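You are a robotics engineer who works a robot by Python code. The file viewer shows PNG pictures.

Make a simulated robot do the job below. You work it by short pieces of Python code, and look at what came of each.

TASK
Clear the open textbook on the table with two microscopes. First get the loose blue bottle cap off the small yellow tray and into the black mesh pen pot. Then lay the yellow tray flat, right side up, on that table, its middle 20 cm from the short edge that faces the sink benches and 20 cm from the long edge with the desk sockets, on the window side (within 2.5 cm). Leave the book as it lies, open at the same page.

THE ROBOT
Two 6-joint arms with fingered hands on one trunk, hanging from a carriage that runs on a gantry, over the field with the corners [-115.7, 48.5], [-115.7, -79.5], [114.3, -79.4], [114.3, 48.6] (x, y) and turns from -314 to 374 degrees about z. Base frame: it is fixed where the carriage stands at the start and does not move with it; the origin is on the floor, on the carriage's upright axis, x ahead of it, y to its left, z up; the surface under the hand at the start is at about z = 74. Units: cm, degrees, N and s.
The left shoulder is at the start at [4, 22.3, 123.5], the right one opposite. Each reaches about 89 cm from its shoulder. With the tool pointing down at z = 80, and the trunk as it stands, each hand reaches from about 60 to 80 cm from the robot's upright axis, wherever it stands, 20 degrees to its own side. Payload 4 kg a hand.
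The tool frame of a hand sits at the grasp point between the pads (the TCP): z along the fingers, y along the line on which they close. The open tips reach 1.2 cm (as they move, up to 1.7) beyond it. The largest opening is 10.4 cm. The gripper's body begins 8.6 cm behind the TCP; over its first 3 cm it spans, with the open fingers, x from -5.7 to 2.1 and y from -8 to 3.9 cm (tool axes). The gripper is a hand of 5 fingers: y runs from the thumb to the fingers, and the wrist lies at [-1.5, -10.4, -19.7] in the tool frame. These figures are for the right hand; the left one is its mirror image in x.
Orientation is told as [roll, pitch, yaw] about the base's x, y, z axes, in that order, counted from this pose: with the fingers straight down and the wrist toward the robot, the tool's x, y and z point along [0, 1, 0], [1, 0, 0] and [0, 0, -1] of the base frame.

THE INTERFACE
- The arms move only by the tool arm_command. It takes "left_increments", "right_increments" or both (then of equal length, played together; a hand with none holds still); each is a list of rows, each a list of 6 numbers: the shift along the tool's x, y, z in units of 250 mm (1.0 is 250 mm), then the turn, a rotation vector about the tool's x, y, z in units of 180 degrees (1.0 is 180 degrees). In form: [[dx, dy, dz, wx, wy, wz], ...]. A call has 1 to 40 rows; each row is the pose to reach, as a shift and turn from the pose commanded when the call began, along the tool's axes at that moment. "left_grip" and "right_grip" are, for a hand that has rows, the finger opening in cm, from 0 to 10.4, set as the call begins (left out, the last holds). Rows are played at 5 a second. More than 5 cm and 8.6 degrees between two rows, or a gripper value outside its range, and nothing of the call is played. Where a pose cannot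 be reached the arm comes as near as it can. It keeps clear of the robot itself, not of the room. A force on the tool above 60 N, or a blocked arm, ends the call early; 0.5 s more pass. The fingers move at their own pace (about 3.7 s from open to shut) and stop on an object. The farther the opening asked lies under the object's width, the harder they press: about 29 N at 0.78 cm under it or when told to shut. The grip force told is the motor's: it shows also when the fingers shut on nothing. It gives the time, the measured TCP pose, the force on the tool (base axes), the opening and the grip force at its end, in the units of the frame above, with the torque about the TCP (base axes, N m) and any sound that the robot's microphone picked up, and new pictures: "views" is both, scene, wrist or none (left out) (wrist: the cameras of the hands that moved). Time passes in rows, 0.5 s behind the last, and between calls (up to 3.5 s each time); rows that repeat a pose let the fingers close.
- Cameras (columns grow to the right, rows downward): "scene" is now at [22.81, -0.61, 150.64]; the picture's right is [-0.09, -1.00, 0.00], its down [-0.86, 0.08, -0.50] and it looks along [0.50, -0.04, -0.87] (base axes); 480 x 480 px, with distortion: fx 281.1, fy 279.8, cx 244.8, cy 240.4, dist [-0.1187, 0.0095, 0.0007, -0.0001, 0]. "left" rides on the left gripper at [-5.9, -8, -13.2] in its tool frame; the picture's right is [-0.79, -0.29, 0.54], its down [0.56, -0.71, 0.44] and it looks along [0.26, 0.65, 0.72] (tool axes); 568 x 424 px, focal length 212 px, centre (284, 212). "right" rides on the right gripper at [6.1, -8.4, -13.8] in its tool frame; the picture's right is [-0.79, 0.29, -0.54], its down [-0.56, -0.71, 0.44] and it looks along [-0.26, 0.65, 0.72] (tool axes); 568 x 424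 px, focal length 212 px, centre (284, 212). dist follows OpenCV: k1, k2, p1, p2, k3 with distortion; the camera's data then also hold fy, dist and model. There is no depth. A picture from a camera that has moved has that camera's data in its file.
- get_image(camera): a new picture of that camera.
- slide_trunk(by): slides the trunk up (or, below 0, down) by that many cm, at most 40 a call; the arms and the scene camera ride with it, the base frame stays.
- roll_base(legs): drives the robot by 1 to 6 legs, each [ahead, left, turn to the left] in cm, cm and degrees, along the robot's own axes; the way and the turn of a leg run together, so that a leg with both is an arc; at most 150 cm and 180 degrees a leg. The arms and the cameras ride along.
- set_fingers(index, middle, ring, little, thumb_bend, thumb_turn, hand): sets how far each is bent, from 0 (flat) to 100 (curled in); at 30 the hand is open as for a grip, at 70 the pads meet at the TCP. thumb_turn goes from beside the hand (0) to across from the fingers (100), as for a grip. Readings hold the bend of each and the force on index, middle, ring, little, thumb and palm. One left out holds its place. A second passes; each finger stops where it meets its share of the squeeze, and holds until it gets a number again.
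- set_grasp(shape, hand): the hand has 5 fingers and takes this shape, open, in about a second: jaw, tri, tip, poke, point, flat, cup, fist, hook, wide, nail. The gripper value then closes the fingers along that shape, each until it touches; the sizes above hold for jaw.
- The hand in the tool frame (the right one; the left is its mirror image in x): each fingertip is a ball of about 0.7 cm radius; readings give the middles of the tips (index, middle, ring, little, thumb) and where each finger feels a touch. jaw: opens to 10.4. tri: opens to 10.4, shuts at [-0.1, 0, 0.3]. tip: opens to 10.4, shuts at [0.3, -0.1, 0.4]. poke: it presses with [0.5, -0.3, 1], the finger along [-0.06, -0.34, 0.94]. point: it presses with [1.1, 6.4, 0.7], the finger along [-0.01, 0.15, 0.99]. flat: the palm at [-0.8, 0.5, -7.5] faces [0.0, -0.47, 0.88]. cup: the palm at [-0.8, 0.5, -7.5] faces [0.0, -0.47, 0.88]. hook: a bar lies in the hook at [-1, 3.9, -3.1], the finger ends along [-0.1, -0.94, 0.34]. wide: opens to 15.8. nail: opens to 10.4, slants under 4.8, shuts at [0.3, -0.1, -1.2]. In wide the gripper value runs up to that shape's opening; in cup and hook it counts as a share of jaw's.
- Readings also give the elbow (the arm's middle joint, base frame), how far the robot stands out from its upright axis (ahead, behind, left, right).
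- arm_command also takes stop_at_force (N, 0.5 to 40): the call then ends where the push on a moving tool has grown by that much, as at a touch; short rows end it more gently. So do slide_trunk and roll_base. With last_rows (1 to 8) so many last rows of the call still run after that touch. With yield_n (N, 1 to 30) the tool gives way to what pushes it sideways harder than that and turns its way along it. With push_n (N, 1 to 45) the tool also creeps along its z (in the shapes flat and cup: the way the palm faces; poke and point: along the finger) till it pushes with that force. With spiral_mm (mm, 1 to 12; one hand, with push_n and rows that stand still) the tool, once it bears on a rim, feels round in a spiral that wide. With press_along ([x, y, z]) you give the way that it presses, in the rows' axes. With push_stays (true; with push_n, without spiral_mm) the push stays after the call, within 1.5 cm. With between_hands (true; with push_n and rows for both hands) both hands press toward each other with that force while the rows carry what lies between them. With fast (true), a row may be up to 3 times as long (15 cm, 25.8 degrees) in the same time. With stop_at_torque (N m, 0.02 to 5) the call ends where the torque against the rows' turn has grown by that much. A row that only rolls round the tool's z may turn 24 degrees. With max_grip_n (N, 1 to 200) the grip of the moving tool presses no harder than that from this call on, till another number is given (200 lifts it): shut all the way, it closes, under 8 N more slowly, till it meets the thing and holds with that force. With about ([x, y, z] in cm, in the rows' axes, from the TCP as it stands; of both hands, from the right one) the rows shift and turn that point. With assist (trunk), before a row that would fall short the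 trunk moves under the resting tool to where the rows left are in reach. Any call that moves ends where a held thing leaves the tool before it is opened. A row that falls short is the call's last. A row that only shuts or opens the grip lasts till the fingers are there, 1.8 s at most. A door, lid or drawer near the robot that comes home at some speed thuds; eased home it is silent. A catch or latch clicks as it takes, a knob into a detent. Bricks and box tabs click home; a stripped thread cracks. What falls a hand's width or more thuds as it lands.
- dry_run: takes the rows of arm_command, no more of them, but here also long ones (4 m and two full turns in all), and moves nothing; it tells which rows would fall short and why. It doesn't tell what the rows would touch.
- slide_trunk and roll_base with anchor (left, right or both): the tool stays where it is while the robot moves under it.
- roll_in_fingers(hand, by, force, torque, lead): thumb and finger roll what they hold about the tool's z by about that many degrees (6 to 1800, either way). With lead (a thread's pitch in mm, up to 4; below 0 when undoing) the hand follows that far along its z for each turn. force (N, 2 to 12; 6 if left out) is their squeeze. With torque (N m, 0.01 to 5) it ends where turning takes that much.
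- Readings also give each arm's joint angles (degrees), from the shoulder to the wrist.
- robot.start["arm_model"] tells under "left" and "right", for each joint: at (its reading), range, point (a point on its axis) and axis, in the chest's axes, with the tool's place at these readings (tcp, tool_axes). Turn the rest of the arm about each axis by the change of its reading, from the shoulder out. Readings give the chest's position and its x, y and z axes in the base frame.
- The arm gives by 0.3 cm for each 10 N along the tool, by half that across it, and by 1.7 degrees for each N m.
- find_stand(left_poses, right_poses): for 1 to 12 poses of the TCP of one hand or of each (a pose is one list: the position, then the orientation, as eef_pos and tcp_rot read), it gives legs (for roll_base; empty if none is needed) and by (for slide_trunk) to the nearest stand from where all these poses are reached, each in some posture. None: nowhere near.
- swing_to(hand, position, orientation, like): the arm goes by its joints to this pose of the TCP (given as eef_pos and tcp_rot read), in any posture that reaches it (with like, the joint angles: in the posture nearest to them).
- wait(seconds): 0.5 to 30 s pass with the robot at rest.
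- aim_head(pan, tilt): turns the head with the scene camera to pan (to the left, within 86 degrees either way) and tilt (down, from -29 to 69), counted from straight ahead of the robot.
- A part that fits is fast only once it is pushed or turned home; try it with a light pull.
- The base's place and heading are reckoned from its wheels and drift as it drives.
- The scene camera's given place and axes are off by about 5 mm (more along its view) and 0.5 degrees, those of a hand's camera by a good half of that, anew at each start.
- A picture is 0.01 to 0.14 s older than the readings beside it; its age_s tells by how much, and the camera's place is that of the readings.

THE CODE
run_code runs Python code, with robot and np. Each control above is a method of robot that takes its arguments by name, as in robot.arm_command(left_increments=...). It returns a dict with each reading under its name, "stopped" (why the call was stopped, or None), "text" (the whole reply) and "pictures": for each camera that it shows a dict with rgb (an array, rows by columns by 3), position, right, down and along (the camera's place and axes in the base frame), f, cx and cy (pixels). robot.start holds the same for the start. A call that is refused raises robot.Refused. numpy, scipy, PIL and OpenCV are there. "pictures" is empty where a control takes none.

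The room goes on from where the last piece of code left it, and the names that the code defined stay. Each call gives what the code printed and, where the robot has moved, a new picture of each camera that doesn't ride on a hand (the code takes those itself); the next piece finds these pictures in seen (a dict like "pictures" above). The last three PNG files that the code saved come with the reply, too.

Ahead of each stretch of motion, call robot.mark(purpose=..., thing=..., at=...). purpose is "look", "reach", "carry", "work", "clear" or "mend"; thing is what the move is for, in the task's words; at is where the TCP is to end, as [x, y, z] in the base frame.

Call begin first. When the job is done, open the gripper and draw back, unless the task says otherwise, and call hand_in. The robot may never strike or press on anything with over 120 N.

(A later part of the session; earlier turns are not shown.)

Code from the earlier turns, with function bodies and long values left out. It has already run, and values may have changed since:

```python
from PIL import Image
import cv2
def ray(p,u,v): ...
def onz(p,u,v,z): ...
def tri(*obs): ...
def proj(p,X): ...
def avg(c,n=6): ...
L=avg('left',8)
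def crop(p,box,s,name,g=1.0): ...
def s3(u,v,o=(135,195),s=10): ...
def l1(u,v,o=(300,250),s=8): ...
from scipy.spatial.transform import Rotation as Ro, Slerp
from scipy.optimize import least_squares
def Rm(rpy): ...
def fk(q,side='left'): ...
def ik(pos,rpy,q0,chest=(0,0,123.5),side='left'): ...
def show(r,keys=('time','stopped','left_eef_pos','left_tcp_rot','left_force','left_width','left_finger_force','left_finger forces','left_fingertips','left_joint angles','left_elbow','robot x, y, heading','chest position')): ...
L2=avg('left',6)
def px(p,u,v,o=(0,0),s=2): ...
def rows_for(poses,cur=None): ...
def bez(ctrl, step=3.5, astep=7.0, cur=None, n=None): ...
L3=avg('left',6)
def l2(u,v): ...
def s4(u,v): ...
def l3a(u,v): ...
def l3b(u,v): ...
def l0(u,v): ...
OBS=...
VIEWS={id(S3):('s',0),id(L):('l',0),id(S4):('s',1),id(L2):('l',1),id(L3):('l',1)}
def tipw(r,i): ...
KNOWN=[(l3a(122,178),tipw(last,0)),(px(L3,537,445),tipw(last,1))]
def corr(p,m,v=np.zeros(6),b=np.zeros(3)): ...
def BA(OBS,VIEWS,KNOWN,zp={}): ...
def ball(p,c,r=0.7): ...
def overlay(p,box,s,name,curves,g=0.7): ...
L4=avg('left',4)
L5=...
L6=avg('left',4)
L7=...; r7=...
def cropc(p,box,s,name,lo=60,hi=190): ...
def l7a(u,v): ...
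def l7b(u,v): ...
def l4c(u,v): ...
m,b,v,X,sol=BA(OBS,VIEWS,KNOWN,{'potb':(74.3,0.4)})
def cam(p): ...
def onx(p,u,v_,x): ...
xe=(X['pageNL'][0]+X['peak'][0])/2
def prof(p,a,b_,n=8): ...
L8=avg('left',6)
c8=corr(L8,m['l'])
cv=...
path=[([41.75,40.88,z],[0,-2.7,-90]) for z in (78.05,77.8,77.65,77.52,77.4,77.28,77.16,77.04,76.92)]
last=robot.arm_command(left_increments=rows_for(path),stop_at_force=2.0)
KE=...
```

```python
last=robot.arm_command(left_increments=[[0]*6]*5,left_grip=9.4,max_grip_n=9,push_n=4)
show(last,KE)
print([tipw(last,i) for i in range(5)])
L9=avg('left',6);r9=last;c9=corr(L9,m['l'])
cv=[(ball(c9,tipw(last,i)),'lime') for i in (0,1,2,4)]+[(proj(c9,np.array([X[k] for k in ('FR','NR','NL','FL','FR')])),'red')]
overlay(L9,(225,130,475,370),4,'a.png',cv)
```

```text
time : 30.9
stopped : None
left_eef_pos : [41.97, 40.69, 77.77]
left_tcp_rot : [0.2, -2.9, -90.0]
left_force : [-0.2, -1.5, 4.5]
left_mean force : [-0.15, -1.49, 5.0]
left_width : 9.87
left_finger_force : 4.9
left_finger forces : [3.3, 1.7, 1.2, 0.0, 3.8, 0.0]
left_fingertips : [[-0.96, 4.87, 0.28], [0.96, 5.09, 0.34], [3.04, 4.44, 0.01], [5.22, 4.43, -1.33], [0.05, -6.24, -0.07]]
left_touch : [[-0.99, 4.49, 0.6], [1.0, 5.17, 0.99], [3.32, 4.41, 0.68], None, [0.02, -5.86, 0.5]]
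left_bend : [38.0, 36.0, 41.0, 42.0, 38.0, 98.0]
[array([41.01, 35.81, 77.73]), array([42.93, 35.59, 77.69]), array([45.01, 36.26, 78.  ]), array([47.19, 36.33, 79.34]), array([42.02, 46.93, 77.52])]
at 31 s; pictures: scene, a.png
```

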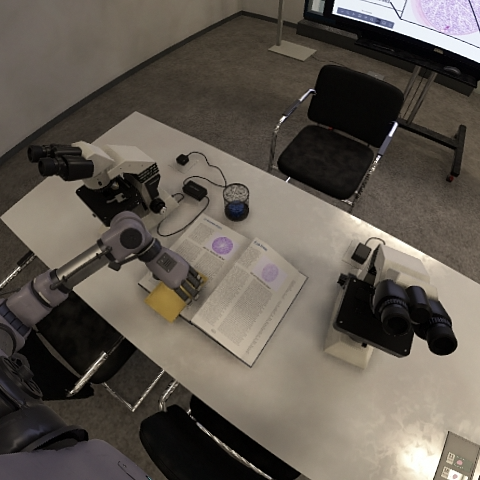

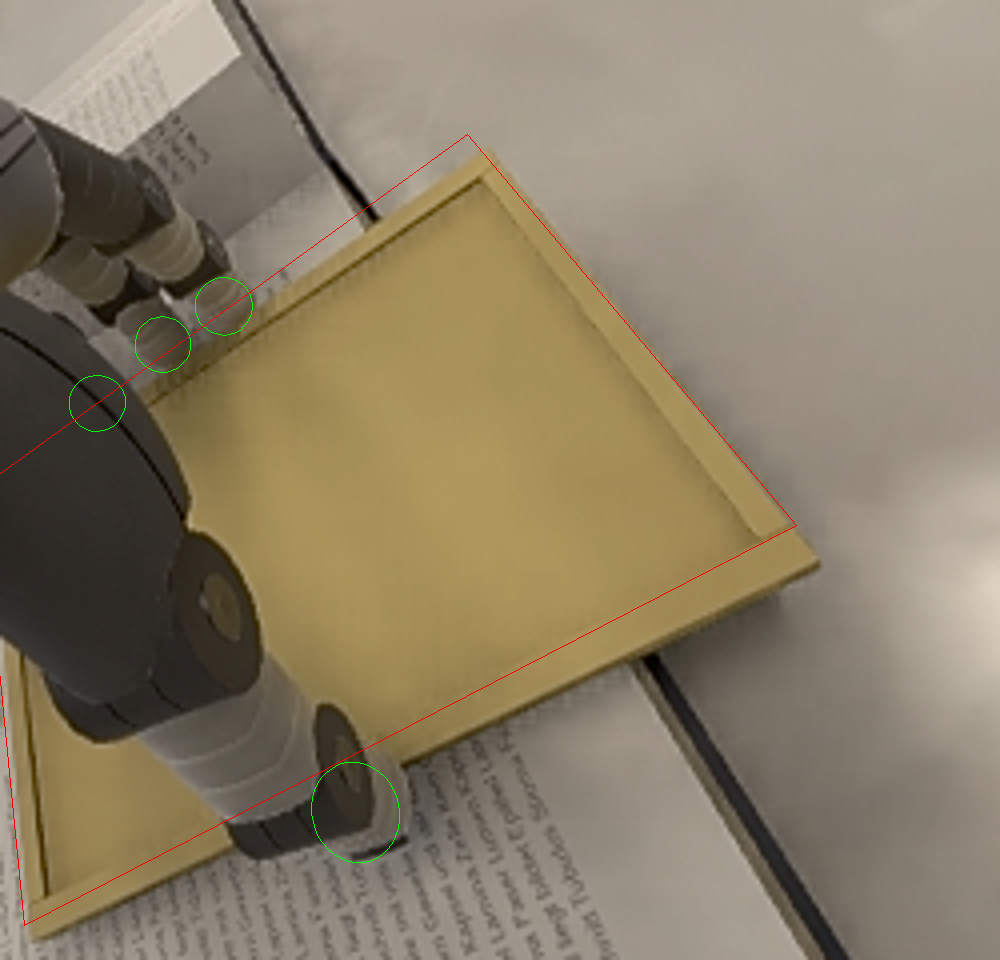

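```python
robot.mark(purpose="work",thing="yellow tray",at=[39.0,40.7,77.8])
p0=np.array(last['left_eef_pos']);o=last['left_tcp_rot']
path=[(p0+[-d,0,0],o) for d in (0.3,0.8,1.4,2.0,2.5,2.85,2.95)]
last=robot.arm_command(left_increments=rows_for(path),push_n=3)
show(last,KE)
print([tipw(last,i) for i in range(5)])
L10=avg('left',6);r10=last;c10=corr(L10,m['l'])
cv=[(ball(c10,tipw(last,i)),'lime') for i in (0,1,2,4)]+[(proj(c10,np.array([X[k] for k in ('peak','gutter','pageNL')])),'red')]
overlay(L10,(225,130,475,424),4,'a.png',cv)
```

```text
time : 32.8
stopped : None
left_eef_pos : [39.06, 40.74, 78.07]
left_tcp_rot : [0.1, -2.6, -90.0]
left_force : [0.9, -1.2, 2.0]
left_mean force : None
left_width : 8.07
left_finger_force : 1.0
left_finger forces : [0.5, 0.0, 0.1, 0.1, 2.4, 0.0]
left_fingertips : [[-0.91, 4.29, 0.41], [0.98, 4.72, 0.34], [3.01, 4.22, 0.07], [5.07, 4.01, -1.17], [0.06, -5.91, 0.16]]
left_touch : [[-0.85, 3.8, 0.86], None, None, None, [0.07, -5.93, 0.78]]
left_bend : [43.0, 39.0, 43.0, 44.0, 37.0, 98.0]
[array([38.15, 36.44, 77.85]), array([40.04, 36.01, 77.95]), array([42.07, 36.52, 78.2 ]), array([44.13, 36.79, 79.43]), array([39.12, 46.64, 77.64])]
at 33 s; pictures: scene, a.png
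```

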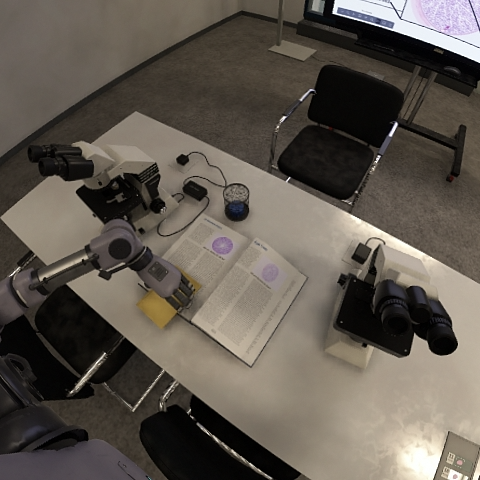

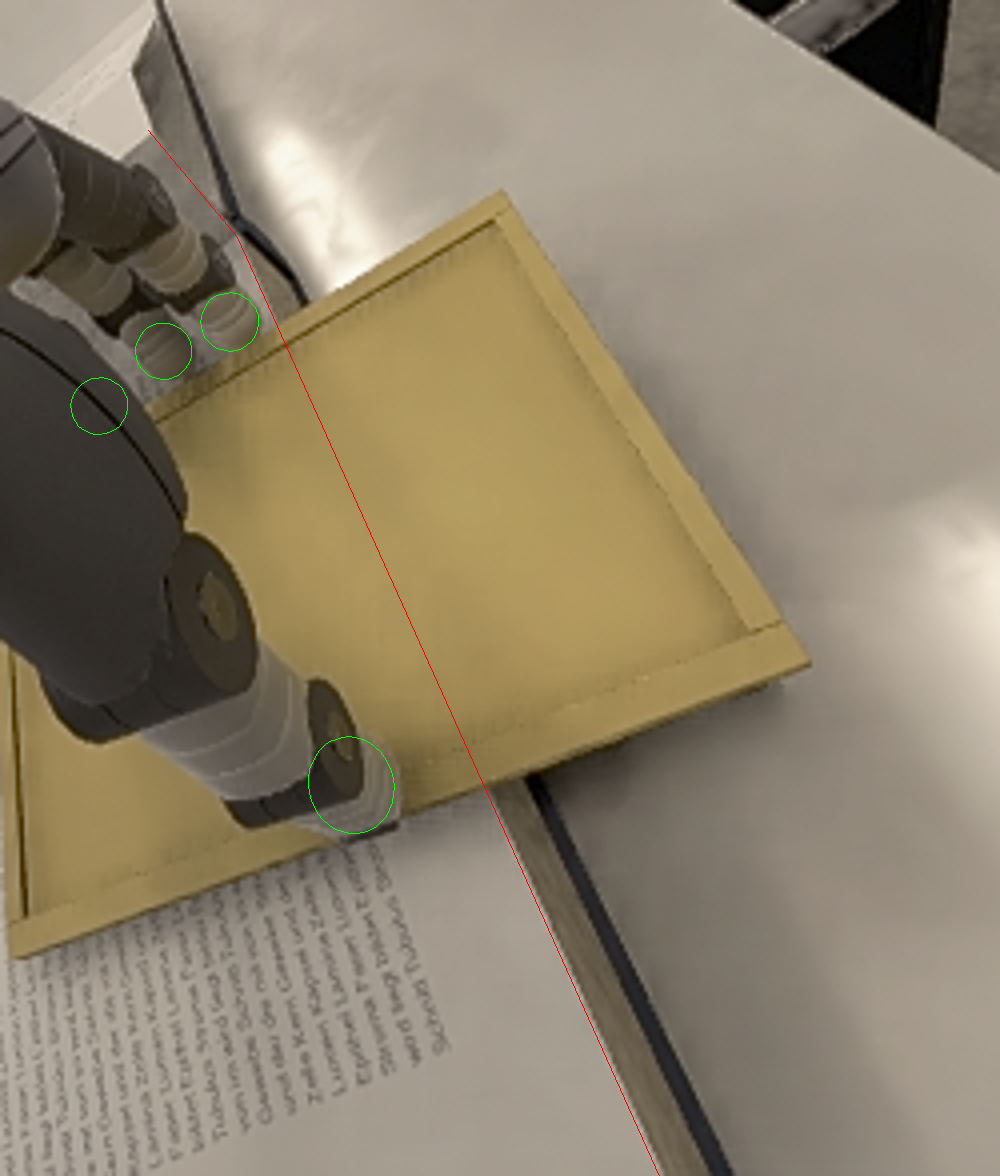

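```python
def ontray(p,u,v_):
    z=77.2
    for i in range(5):
        q=onz(p,u,v_,z);z=77.42-0.035*(q[1]-35.75)
    return q
T={k:ontray(*px(c10,u,w,(225,130),4)) for k,(u,w) in {'NR':(502,187),'NL':(812,661),'FL':(14,955),'R':(150,402)}.items()}
print(T)
ax=T['FL']-T['NL'];print(np.linalg.norm(ax),np.linalg.norm(T['NL']-T['NR']),np.degrees(np.arctan2(ax[1],ax[0])))
a2=T['R']-T['NR'];print(np.degrees(np.arctan2(a2[1],a2[0])))
a3=T['NL']-T['NR'];print(np.degrees(np.arctan2(a3[1],a3[0]))-90)
print('mid',(T['NR']+T['FL'])/2)
```

```text
{'NR': array([31.33, 37.42, 77.36]), 'NL': array([32.14, 47.73, 77.  ]), 'FL': array([47.41, 46.46, 77.05]), 'R': array([41.11, 36.64, 77.39])}
15.322335500866236 10.347438630411416 -4.768186507511067
-4.585895911270121
-4.4706708386165985
mid [39.37 41.94 77.2 ]
at 33 s; pictures: none, as the robot has not moved
```

```python
robot.mark(purpose="reach",thing="yellow tray",at=[33.65,42.4,76.85])
W=[(39.05,40.75,78.8,0,-2.7,-90),(38.6,40.95,79.3,-.3,-2.8,-90.4),(37.4,41.4,79.5,-1,-3,-91.5),(35.8,41.95,79.4,-2,-3.2,-93),(34.4,42.3,79.0,-2.7,-3.4,-94.2),(33.75,42.4,78.3,-3,-3.5,-94.6),(33.62,42.4,77.5,-3,-3.5,-94.6),(33.62,42.4,77.0,-3,-3.5,-94.6),(33.62,42.4,76.85,-3,-3.5,-94.6)]
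rows=rows_for([(w[:3],w[3:]) for w in W])
d=robot.dry_run(left_increments=rows);print(d['text'])
print(ik(W[-1][:3],W[-1][3:],last['left_joint angles'],last['chest position']))
if 'every row' in d['text']:
    last=robot.arm_command(left_increments=rows,left_grip=11.8)
    show(last,KE+('left_elbow',))
    print([tipw(last,i) for i in range(5)])
    L11=avg('left',6);r11=last;c11=corr(L11,m['l'])
    cv=[(ball(c11,tipw(last,i)),'lime') for i in (0,1,2,4)]+[(proj(c11,np.array([T[k] for k in ('R','NR','NL','FL')])),'red')]
    overlay(L11,(150,130,400,380),4,'a.png',cv)
```

```text
every row is in reach
left fingertips at the last pose, as now bent (base frame): [[32.2, 38.2, 76.6], [34.1, 37.6, 76.5], [36.2, 38.0, 76.7], [38.3, 38.1, 77.8], [34.0, 48.3, 76.2]]
(array([-29.44,  65.08,   0.  , 119.02,  96.79, -66.81, -80.88]), np.float64(1.9792193123815654e-14), array([  8.55,  60.35, 109.32]), array([37.07, 53.78, 95.79]))
time : 35.0
stopped : None
left_eef_pos : [33.54, 42.35, 76.71]
left_tcp_rot : [-2.9, -3.5, -94.3]
left_force : [-0.3, -0.7, -0.6]
left_mean force : None
left_width : 11.94
left_finger_force : 0.1
left_finger forces : [0.0, 0.1, 0.0, 0.0, 0.0, 0.1]
left_fingertips : [[-1.22, 6.52, -0.17], [0.99, 6.6, -0.07], [3.14, 6.52, -0.32], [5.57, 6.22, -2.3], [-0.07, -6.59, -0.32]]
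left_touch : None
left_bend : [27.0, 26.0, 25.0, 21.0, 6.0, 97.0]
left_elbow : [8.59, 60.69, 109.74]
[array([31.85, 35.97, 77.34]), array([34.04, 35.71, 77.13]), array([36.2 , 35.63, 77.27]), array([38.75, 35.86, 79.1 ]), array([33.98, 48.93, 76.63])]
at 35 s; pictures: scene, a.png
```

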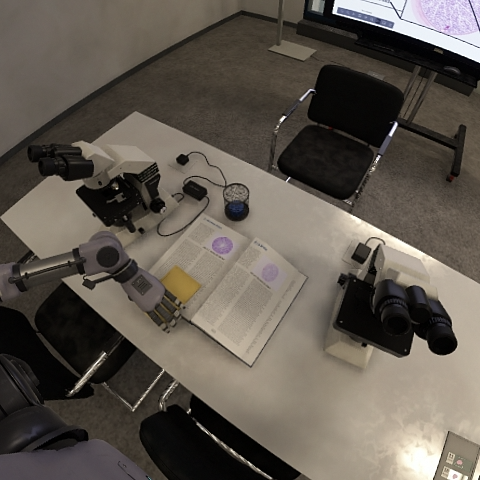

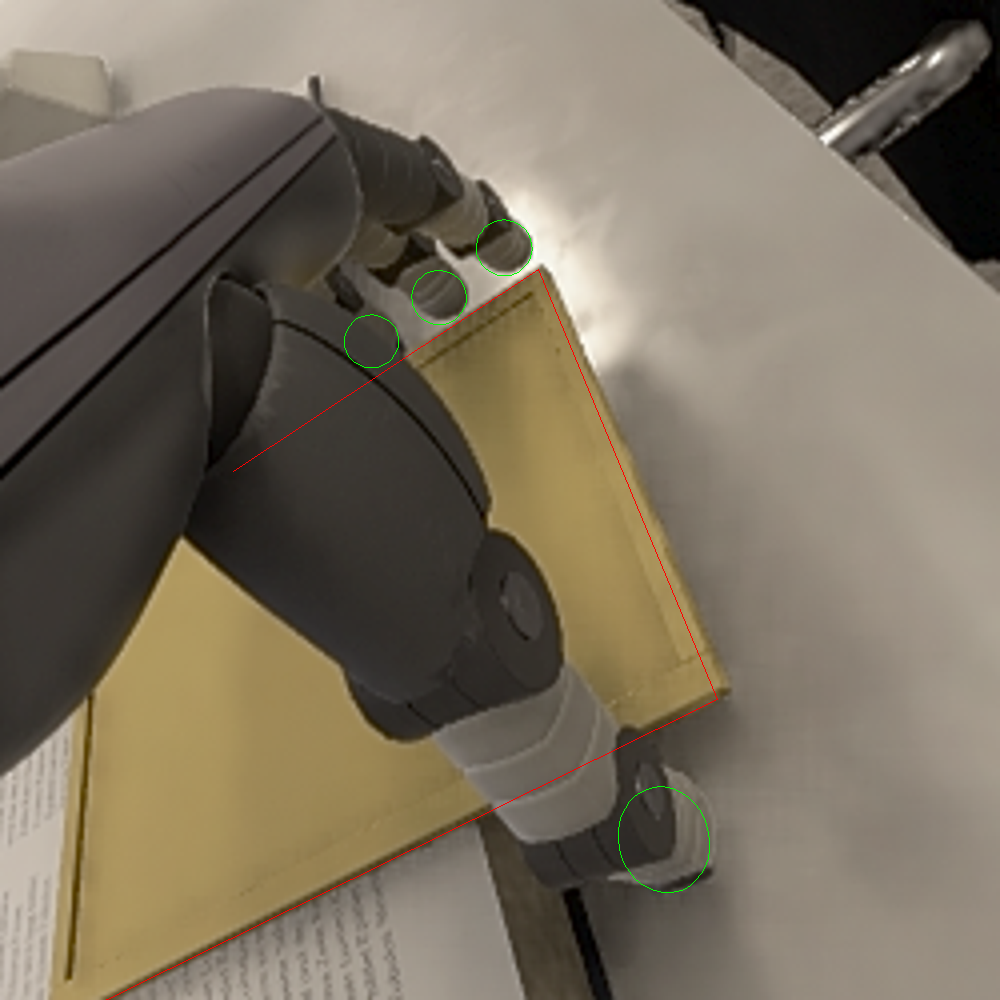

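```python
last=robot.arm_command(left_increments=[[0]*6],left_grip=9.3,max_grip_n=13)
show(last,KE)
print([tipw(last,i) for i in range(5)])
L12=avg('left',6);r12=last;c12=corr(L12,m['l'])
cv=[(ball(c12,tipw(last,i)),'lime') for i in (0,1,2,4)]+[(proj(c12,np.array([T[k] for k in ('R','NR','NL','FL')])),'red')]
overlay(L12,(140,130,400,400),4,'a.png',cv)
```

```text
time : 36.5
stopped : None
left_eef_pos : [33.61, 42.31, 76.79]
left_tcp_rot : [-2.7, -3.5, -94.3]
left_force : [-3.8, -0.6, 16.5]
left_mean force : [-0.41, -0.05, 1.42]
left_width : 9.43
left_finger_force : 12.9
left_finger forces : [0.1, 0.1, 0.6, 1.9, 12.6, 0.1]
left_fingertips : [[-1.06, 5.13, 0.52], [0.99, 5.23, 0.49], [3.08, 5.58, 0.09], [5.39, 5.08, -1.67], [-0.04, -4.29, 0.65]]
left_touch : [None, None, [3.07, 4.98, 0.13], [5.65, 5.03, -1.33], [0.47, -4.94, 0.98]]
left_bend : [36.0, 35.0, 32.0, 35.0, 32.0, 98.0]
[array([32.14, 37.26, 76.63]), array([34.18, 37.  , 76.57]), array([36.26, 36.51, 76.9 ]), array([38.68, 36.93, 78.51]), array([33.86, 46.55, 75.88])]
at 37 s; pictures: scene, a.png
```

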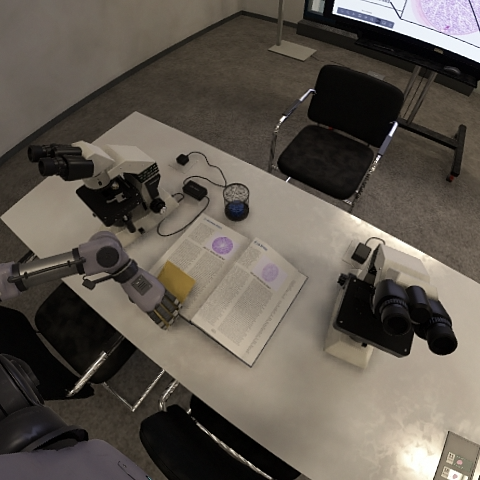

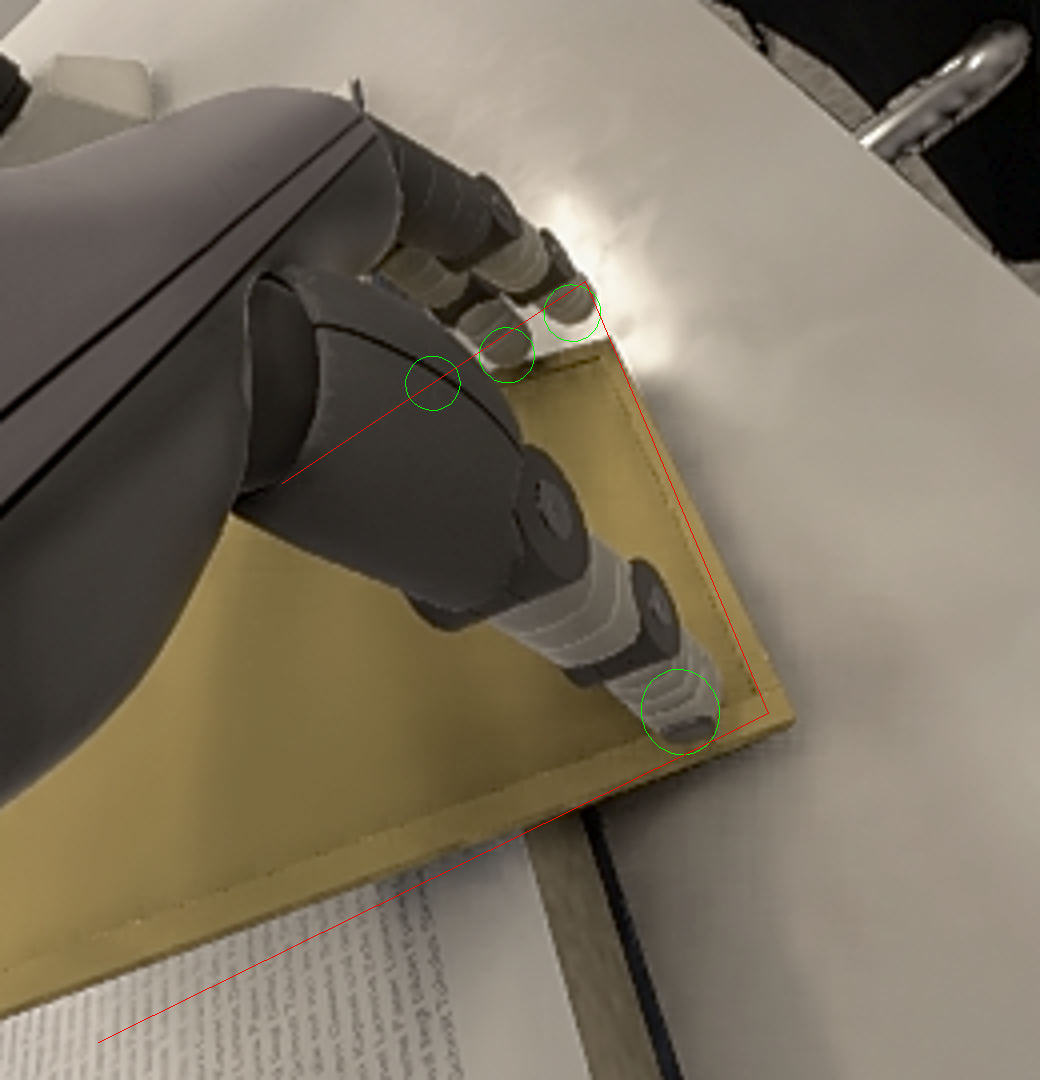

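```python
print(last['text'])
L13=avg('left',6);S6=avg('scene',6)
crop(L13,(0,0,568,424),2,'a.png',0.7)
crop(S6,(120,240,230,350),9,'b.png',0.7)
```

```text
time: 36.5
left_eef_pos: [33.61, 42.31, 76.79]
left_tcp_rot: [-2.7, -3.5, -94.3]
left_force: [-3.8, -0.6, 16.5]
left_mean force: [-0.41, -0.05, 1.42]
left_wrist_torque: [0.62, -0.26, 0.05]
left_width: 9.43
left_finger_force: 12.9
left_shape: wide
left_bend: [36.0, 35.0, 32.0, 35.0, 32.0, 98.0]
left_finger forces: [0.1, 0.1, 0.6, 1.9, 12.6, 0.1]
left_fingertips: [[-1.06, 5.13, 0.52], [0.99, 5.23, 0.49], [3.08, 5.58, 0.09], [5.39, 5.08, -1.67], [-0.04, -4.29, 0.65]]
left_touch: [-, -, [3.07, 4.98, 0.13], [5.65, 5.03, -1.33], [0.47, -4.94, 0.98]]
left_joint angles: [-30.3, 65.9, 0.0, 119.3, 97.2, -65.3, -81.1]
left_elbow: [8.62, 60.37, 109.78]
right_eef_pos: [68.29, -35.72, 111.64]
right_tcp_rot: [0.1, -0.1, -0.1]
right_force: [-0.1, 0.3, 0.3]
right_mean force: [0.15, -0.03, -0.23]
right_wrist_torque: [0.02, 0.05, -0.02]
right_width: 10.36
right_finger_force: 0.0
right_shape: jaw
right_bend: [30.0, 30.0, 30.0, 30.0, 30.0, 98.0]
right_finger forces: [0.0, 0.0, 0.1, 0.0, 0.1, 0.0]
right_fingertips: [[1.16, 5.77, 0.25], [-1.02, 5.99, 0.42], [-3.13, 5.87, 0.01], [-5.51, 5.48, -1.76], [0.01, -5.91, 0.26]]
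right_joint angles: [50.9, 27.5, 0.0, 97.5, 28.6, -110.5, 3.7]
right_elbow: [38.8, -31.43, 106.45]
left joints allow a turn about the tool's z of: [40.0, -20.0]
trunk travel left (down, up): [-40.7, 39.3]
robot x, y, heading: [8.96, 6.86, 0.2]
stands out: [66.8, 9.4, 61.6, 48.7]
chest position: [9.01, 6.83, 123.45]
chest axes: [[1.0, 0.0001, -0.0002], [-0.0001, 1.0, 0.0001], [0.0002, -0.0001, 1.0]]
head pan, tilt: [35.0, 60.1]
at 37 s; pictures: a.png, b.png
```

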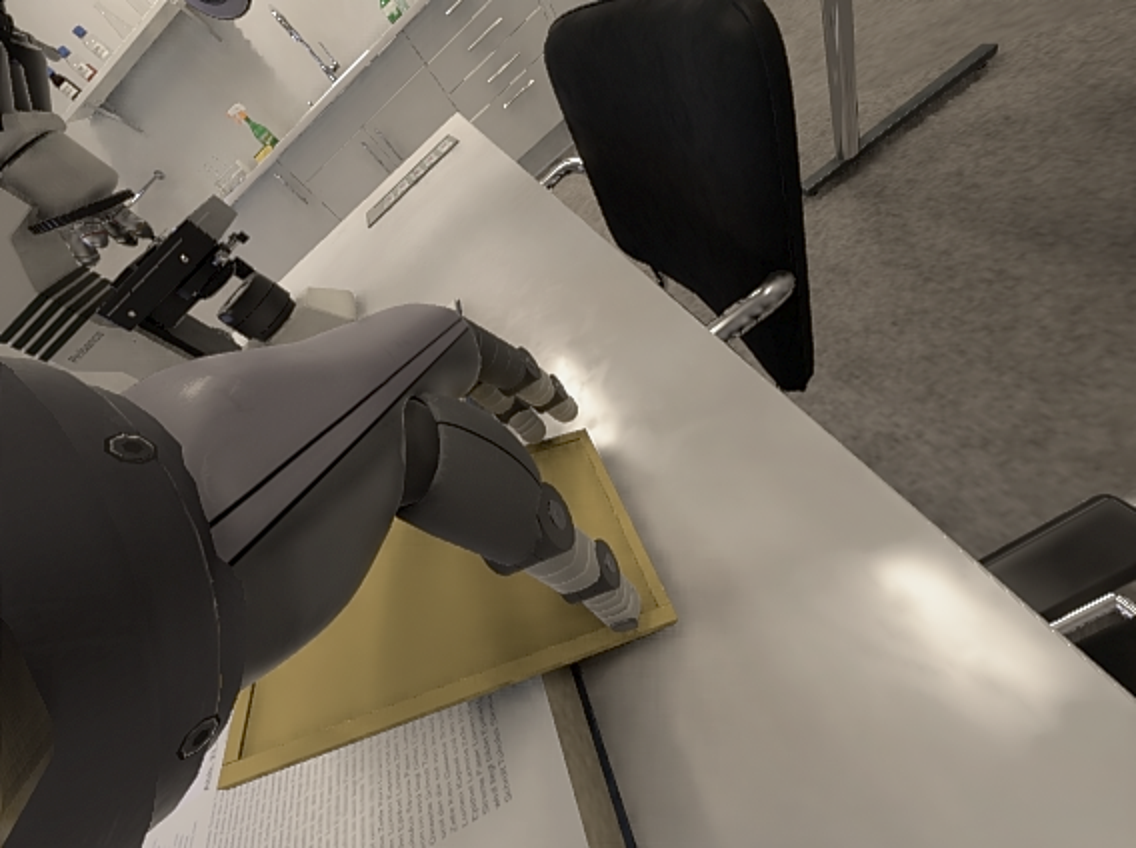

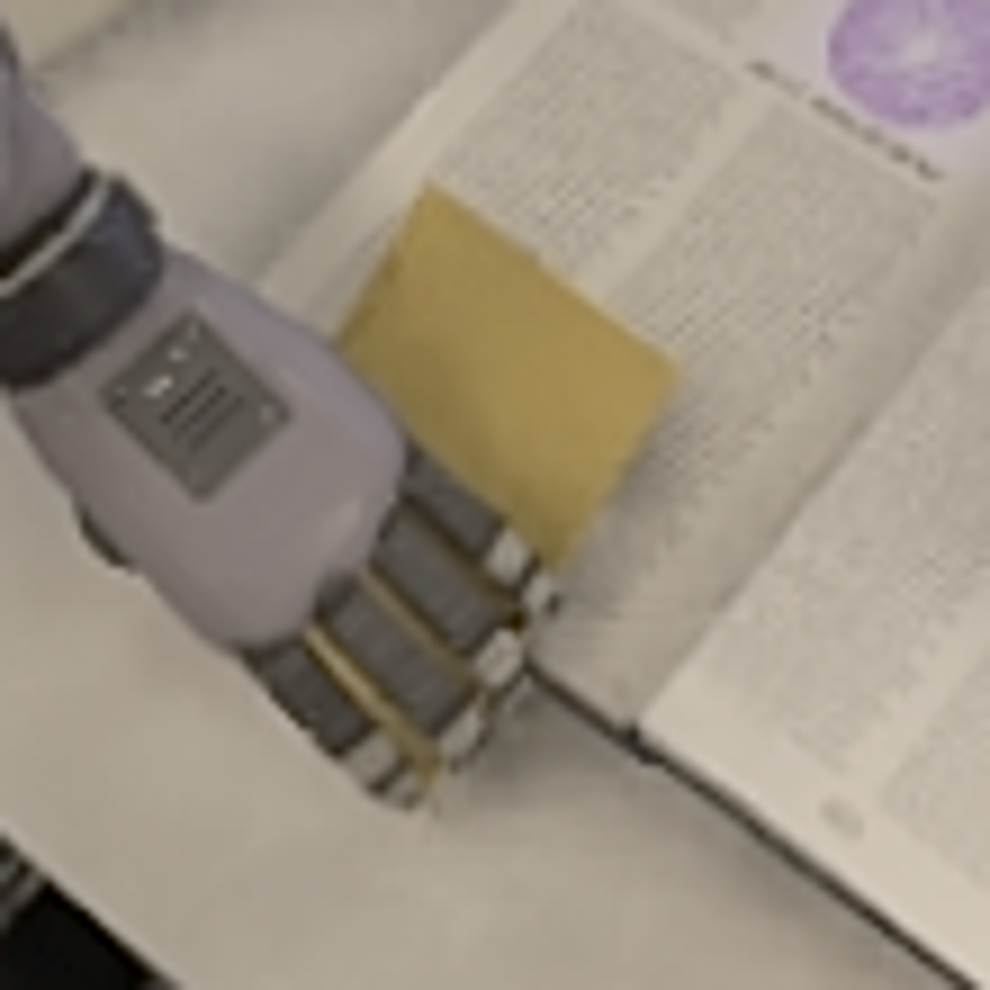

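```python
robot.mark(purpose="mend",thing="yellow tray",at=[33.4,42.3,79.4])
p0=np.array(last['left_eef_pos']);o=last['left_tcp_rot']
path=[(p0+[-0.1*min(d,2),0,d],o) for d in (0.3,0.7,1.1,1.5,1.9,2.3,2.6)]
last=robot.arm_command(left_increments=rows_for(path))
show(last,KE)
print([tipw(last,i) for i in range(5)])
L14=avg('left',6);r14=last;c14=corr(L14,m['l'])
cv=[(proj(c14,np.array([T[k] for k in ('R','NR','NL','FL')])),'red')]
overlay(L14,(110,130,400,400),4,'a.png',cv)
```

```text
time : 37.7
stopped : stopped in row 4 (left hand): the held thing left the tool; the commanded pose is now the measured one
left_eef_pos : [33.38, 42.44, 78.08]
left_tcp_rot : [-3.1, -3.6, -94.2]
left_force : [0.5, -0.2, 0.7]
left_mean force : None
left_width : 9.6
left_finger_force : 0.0
left_finger forces : [0.1, 0.1, 0.1, 0.0, 0.3, 0.0]
left_fingertips : [[-1.08, 5.44, 0.44], [0.95, 5.32, 0.41], [3.06, 5.45, 0.0], [5.41, 5.18, -1.58], [0.02, -5.46, 0.29]]
left_touch : None
left_bend : [33.0, 34.0, 34.0, 35.0, 33.0, 98.0]
[array([31.88, 37.08, 78.04]), array([33.91, 37.05, 77.95]), array([36.03, 36.78, 78.26]), array([38.48, 36.96, 79.69]), array([33.78, 47.86, 77.45])]
at 38 s; pictures: scene, a.png
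```

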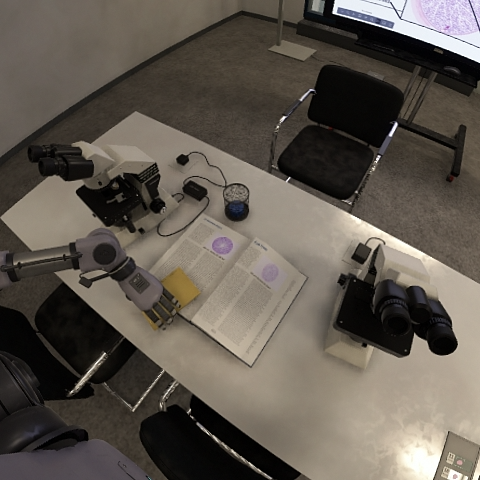

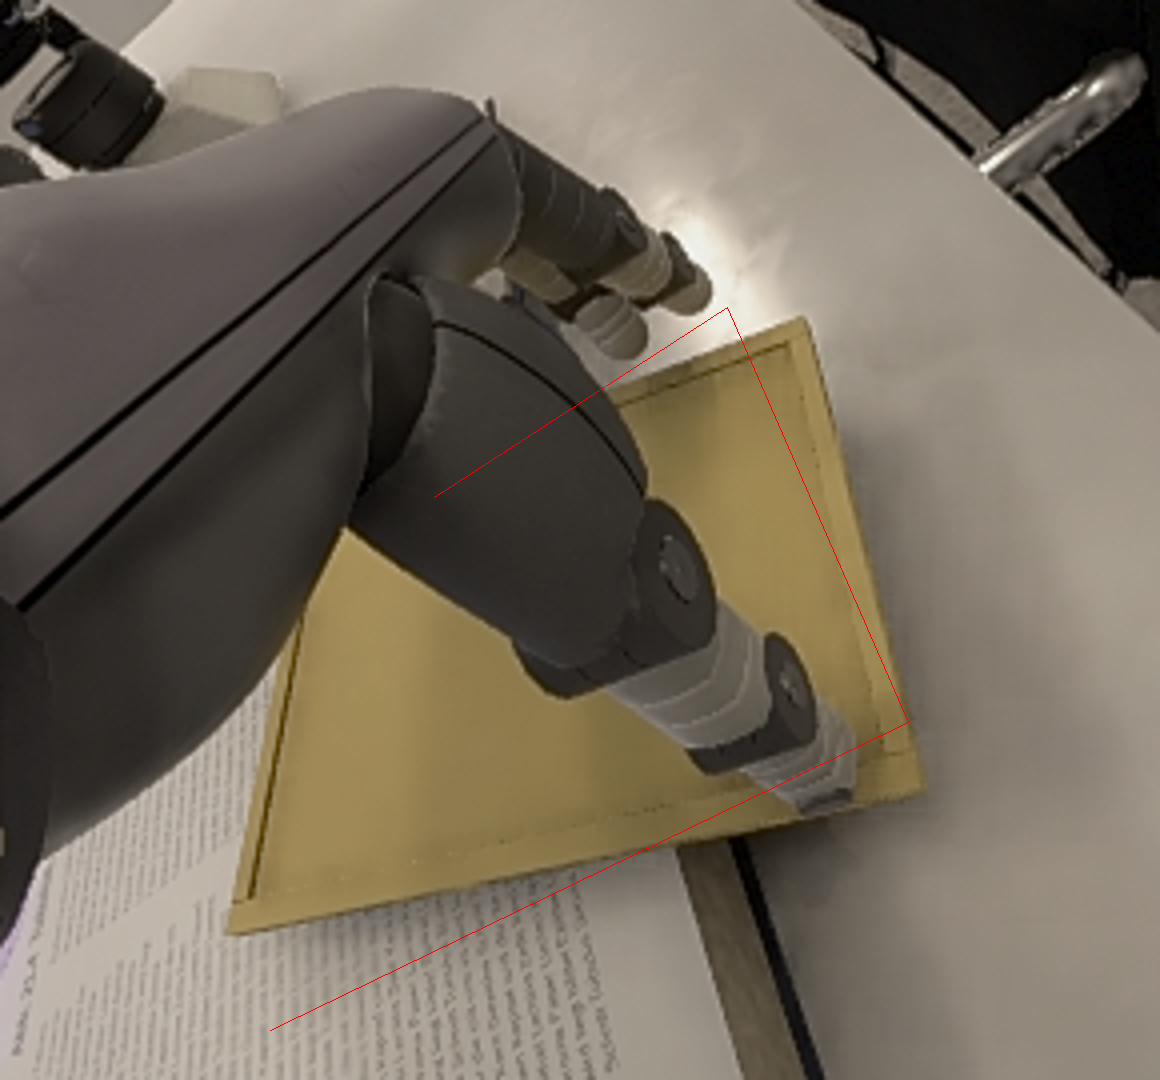

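```python
TL,TW=15.4,10.3
TC={'NR':(-TL/2,-TW/2,0),'NL':(-TL/2,TW/2,0),'FL':(TL/2,TW/2,0),'FR':(TL/2,-TW/2,0)}
def fit_tray(corners,edges,x0,prior=None):
    def pts(x): Rr=Ro.from_euler('xyz',x[3:],degrees=True).as_matrix();return {k:x[:3]+Rr@np.array(c) for k,c in TC.items()}
    def f(x):
        Q=pts(x);res=[]
        for k,(p,u,w) in corners: res+=list(proj(p,Q[k])-[u,w])
        for (k1,k2),(p,u,w) in edges:
            a,b_=proj(p,Q[k1]),proj(p,Q[k2]);t=(b_-a)/np.linalg.norm(b_-a);res.append(t[0]*(w-a[1])-t[1]*(u-a[0]))
        for i,val,s in (prior or []): res.append((x[i]-val)/s)
        return res
    s=least_squares(f,np.array(x0,float));return s.x,pts(s.x),np.round(s.fun,1)
q=lambda u,w: px(c14,u,w,(110,130),4)
print(fit_tray([('NR',q(803,315)),('NL',q(925,787)),('FL',q(225,935))],[(('NR','FR'),q(607,391)),(('FL','FR'),q(278,660))],[39,42,77.2,-2,0,-14]))
ims=[]
for p in (L7,L2,L3,L6):
    a=np.clip(255*(p['rgb']/255.)**0.6,0,255).astype(np.uint8)
    ims.append(cv2.resize(a[150:365,225:340],None,fx=4,fy=4,interpolation=cv2.INTER_CUBIC))
Image.fromarray(np.hstack(ims[:2])).save('a.png');Image.fromarray(np.hstack(ims[2:])).save('b.png')
```

```text
(array([ 38.61,  41.69,  77.54,  -0.88,  -6.28, -14.47]), {'NR': array([29.9 , 38.62, 76.78]), 'NL': array([32.49, 48.59, 76.62]), 'FL': array([47.31, 44.76, 78.31]), 'FR': array([44.72, 34.79, 78.46])}, array([ 0.3,  0.1, -0.2, -0.1,  0.1,  0.2, -0.3,  0. ]))
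at 38 s; pictures: a.png, b.png
```

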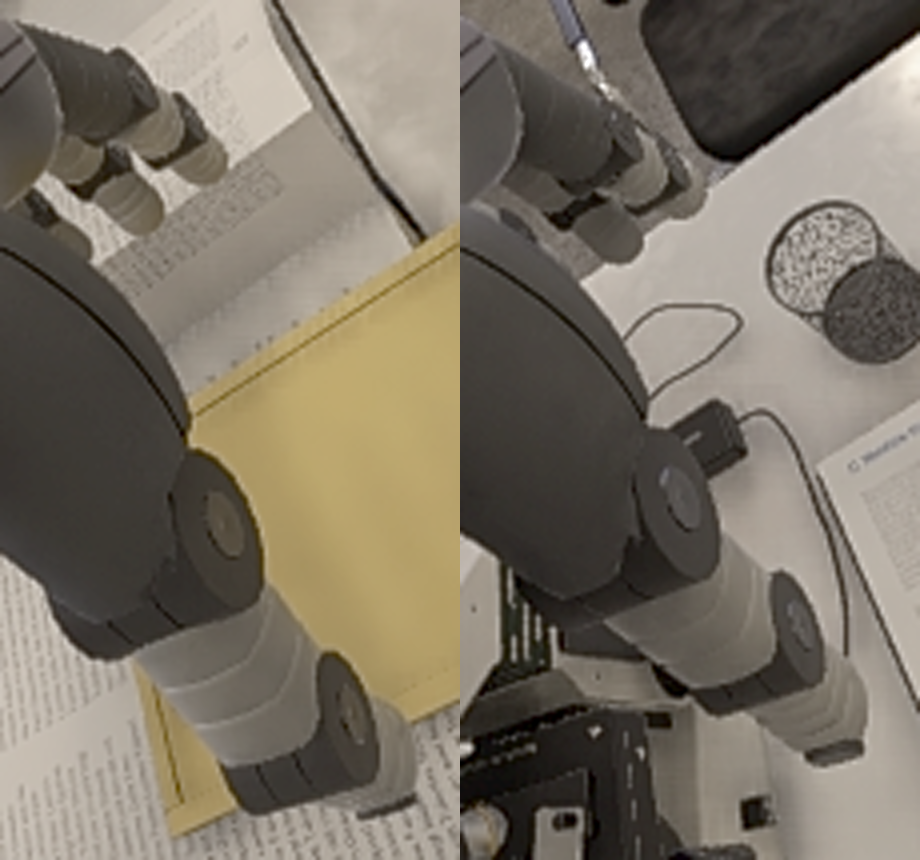

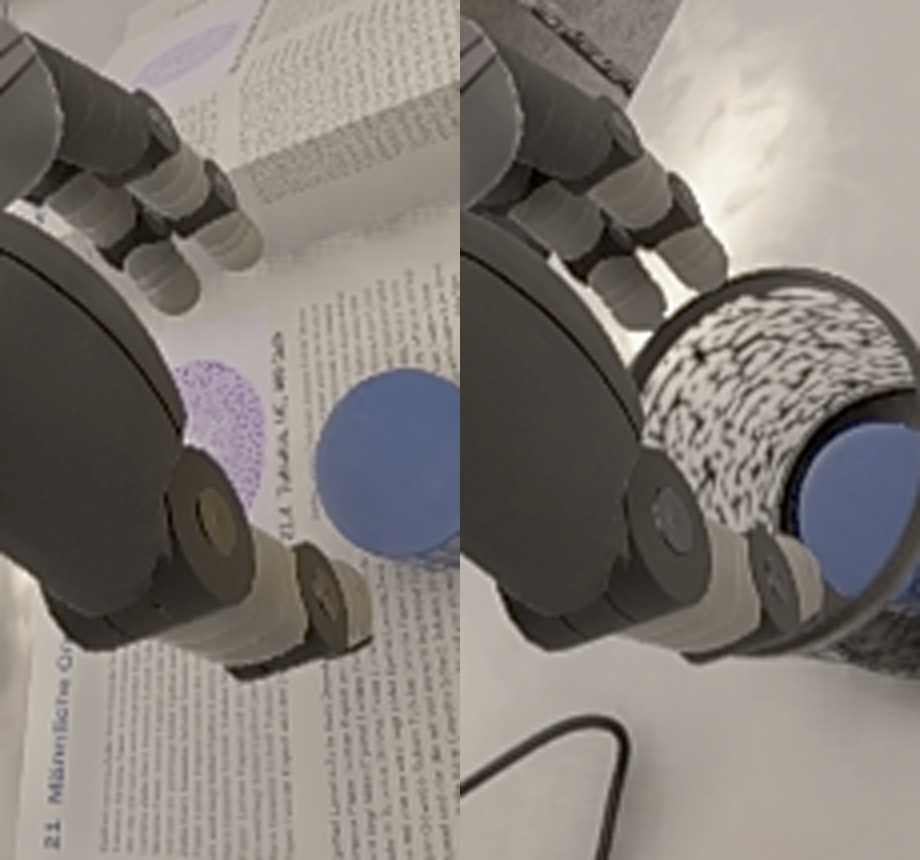

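```python
def toolcam(p,r):
    c=corr(p,m['l']);Rc=Rm(r['left_tcp_rot']);q=dict(c)
    q['position']=Rc.T@(c['position']-np.array(r['left_eef_pos']))
    for k in ('right','down','along'): q[k]=Rc.T@c[k]
    return q
TCAM=toolcam(L7,r7);print(TCAM['position'],toolcam(L14,r14)['position'],toolcam(L,robot.start)['position'])
def tx(u,w,x):
    o,d=ray(*px(TCAM,u,w,(225,150),4));return o+d*(x-o[0])/d[0]
for name,mcp,ip,tip,pip,dip,ftip in [('wide12',(225,522),(352,712),(0,-6.67,-.31),(138,85),(192,118),(-1.31,6.59,-.18)),('jaw',(219,500),(338,625),(0,-5.88,.11),(165,140),(217,175),(-1.1,5.79,.37)),('7cm',(215,518),(320,588),(0,-4.27,.29),(158,120),(222,187),(-.97,4.11,.41)),('5.8',(213,520),(310,575),(0,-3.83,.28),(160,125),(222,198),(-.92,3.57,.37))]:
    a=tx(*mcp,-1.2);b_=tx(*ip,-0.95);c=tx(*pip,ftip[0]-.95);d=tx(*dip,ftip[0]-.8)
    print(name,'thumb',a,b_,tip,'out slant',np.degrees(np.arctan2(b_[1]-tip[1],tip[2]-b_[2])).round(),'| finger',c,d,ftip,np.degrees(np.arctan2(ftip[1]-d[1],ftip[2]-d[2])).round())
```

```text
[ -6.04  -9.04 -14.24] [ -6.22  -8.73 -14.34] [ -6.07  -8.88 -14.43]
wide12 thumb [-1.2  -4.5  -5.06] [-0.95 -6.58 -2.71] (0, -6.67, -0.31) out slant 2.0 | finger [-2.26  3.6  -5.38] [-2.11  5.02 -2.86] (-1.31, 6.59, -0.18) 30.0
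jaw thumb [-1.2  -4.18 -5.04] [-0.95 -5.36 -2.14] (0, -5.88, 0.11) out slant 13.0 | finger [-2.05  2.87 -4.58] [-1.9   3.86 -2.17] (-1.1, 5.79, 0.37) 37.0
7cm thumb [-1.2  -4.49 -5.28] [-0.95 -4.83 -2.3 ] (0, -4.27, 0.29) out slant -12.0 | finger [-1.92  3.91 -4.24] [-1.77  3.86 -1.79] (-0.97, 4.11, 0.41) 6.0
5.8 thumb [-1.2  -4.54 -5.35] [-0.95 -4.66 -2.49] (0, -3.83, 0.28) out slant -17.0 | finger [-1.87  3.91 -4.11] [-1.72  3.46 -1.92] (-0.92, 3.57, 0.37) 3.0
at 38 s; pictures: none, as the robot has not moved
```

```python
robot.mark(purpose="mend",thing="yellow tray",at=[34.2,41.0,79.5])
W=[(33.38,42.4,78.7,-3,-3.6,-94.3),(33.5,42.2,79.3,-3,-4.2,-95.5),(33.8,41.7,79.6,-3,-5.8,-99),(34.1,41.2,79.6,-3,-7.6,-102.8),(34.2,41.0,79.5,-3,-8.5,-104.5)]
rows=rows_for([(w[:3],w[3:]) for w in W])
d=robot.dry_run(left_increments=rows);print(d['text'])
print(ik([34.2,41,76.5],W[-1][3:],last['left_joint angles'],last['chest position']))
if 'every row' in d['text']:
    last=robot.arm_command(left_increments=rows,left_grip=14.3,max_grip_n=9)
    show(last,KE)
    if not last['stopped']:
        last=robot.set_fingers(index=39,middle=39,ring=39,little=38,hand='left')
        show(last,KE)
    print([tipw(last,i) for i in range(5)])
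    L15=avg('left',6);r15=last;c15=corr(L15,m['l'])
    overlay(L15,(110,130,400,420),4,'a.png',[(ball(c15,tipw(last,i)),'lime') for i in (0,1,2,4)])
```

```text
every row is in reach
left fingertips at the last pose, as now bent (base frame): [[31.8, 36.0, 79.8], [33.8, 35.6, 79.8], [35.8, 35.0, 80.1], [38.3, 34.9, 81.5], [35.5, 46.1, 78.4]]
(array([-19.29,  53.4 ,   0.  , 113.9 ,  95.16, -86.18, -88.05]), np.float64(3.705847539408312e-14), array([  9.12,  56.76, 103.07]), array([39.96, 53.17, 94.36]))
time : 39.2
stopped : None
left_eef_pos : [34.23, 40.98, 79.51]
left_tcp_rot : [-2.7, -8.5, -104.8]
left_force : [0.3, 0.9, -0.1]
left_mean force : None
left_width : 14.34
left_finger_force : 0.0
left_finger forces : [0.0, 0.1, 0.0, 0.1, 0.0, 0.0]
left_fingertips : [[-1.27, 7.72, -1.0], [0.98, 7.9, -0.96], [3.33, 7.91, -1.24], [5.93, 7.23, -3.26], [-0.03, -7.89, -1.15]]
left_touch : None
left_bend : [18.0, 19.0, 16.0, 3.0, 0.0, 96.0]
time : 40.4
stopped : None
left_eef_pos : [34.21, 40.94, 79.5]
left_tcp_rot : [-2.9, -8.4, -104.7]
left_force : [-0.5, -0.4, 0.8]
left_mean force : [0.1, -0.15, -0.05]
left_width : 13.33
left_finger_force : 0.0
left_finger forces : [0.0, 0.0, 0.0, 0.0, 0.1, 0.0]
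left_fingertips : [[-1.14, 6.87, -0.41], [0.95, 6.77, -0.16], [3.14, 6.05, -0.45], [5.74, 6.58, -2.59], [-0.03, -7.89, -1.15]]
left_touch : None
left_bend : [25.0, 26.0, 29.0, 14.0, 0.0, 96.0]
[array([31.42, 34.72, 80.97]), array([33.44, 34.23, 80.6 ]), array([35.76, 34.39, 80.67]), array([38.32, 33.48, 82.73]), array([36.26, 48.65, 79.49])]
at 40 s; pictures: scene, a.png
```

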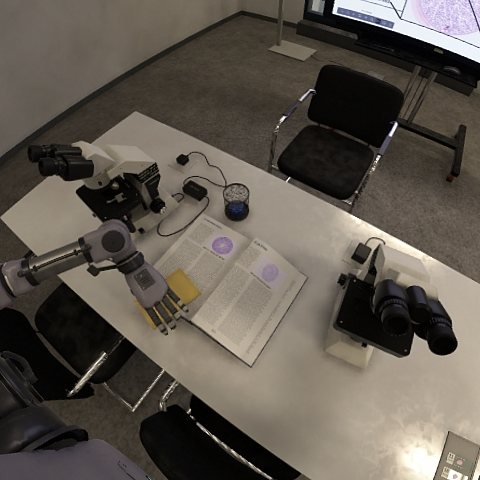

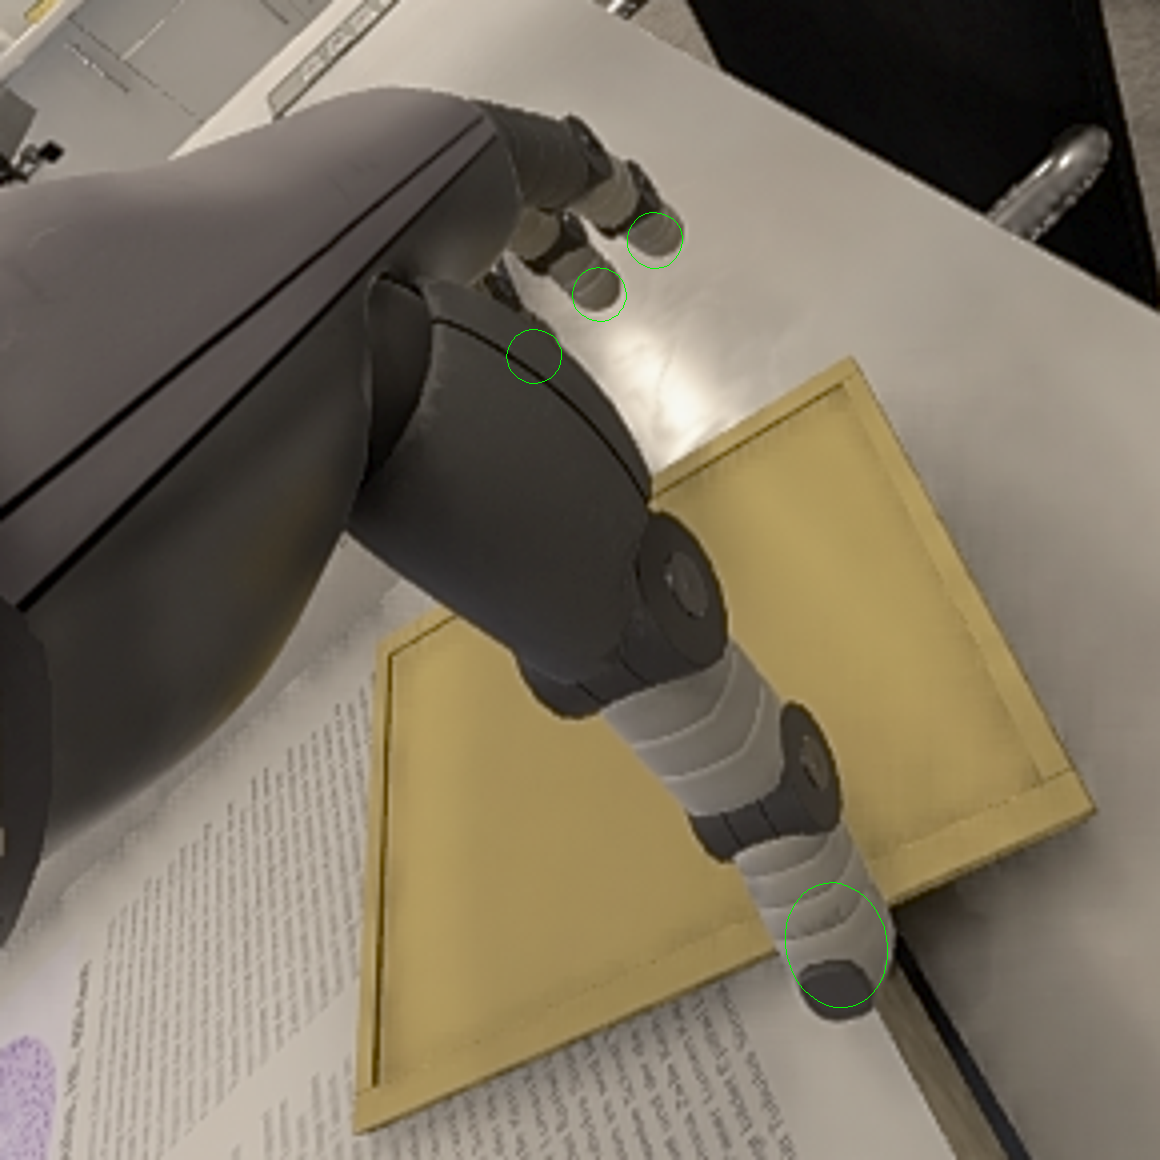

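```python
q=lambda u,w: px(c15,u,w,(110,130),4)
xt,TQ,e=fit_tray([('NR',q(851,355)),('NL',q(1097,807)),('FL',q(353,1133)),('FR',q(380,643))],[],[39,42,77.2,-2,0,-14]);print(xt,TQ,e)
def tx2(u,w,o,x):
    oo,d=ray(*px(TCAM,u,w,o,4));return oo+d*(x-oo[0])/d[0]
b_=tx2(815,770,(110,130),-.95);print('thumb now',b_,np.degrees(np.arctan2(b_[1]+7.89,-1.15-b_[2])))
L16=avg('left',6)
ims=[]
for p in (L14,L12,L9,L10,L16,L3):
    a=np.clip(255*(p['rgb']/255.)**0.55,0,255).astype(np.uint8)
    ims.append(cv2.resize(a[165:225,245:300],None,fx=7,fy=7,interpolation=cv2.INTER_CUBIC))
Image.fromarray(np.vstack([np.hstack(ims[:3]),np.hstack(ims[3:])])).save('a.png')
```

```text
[ 38.56  41.92  77.41  -1.42  -0.68 -14.76] {'NR': array([29.8 , 38.9 , 77.44]), 'NL': array([32.42, 48.86, 77.19]), 'FL': array([47.31, 44.93, 77.37]), 'FR': array([44.69, 34.98, 77.63])} [ 0.5 -0.1 -0.4 -0.1  0.2  0.3 -0.1 -0.3]
thumb now [-0.95 -6.29 -2.37] 52.852822563238405
at 40 s; pictures: a.png
```

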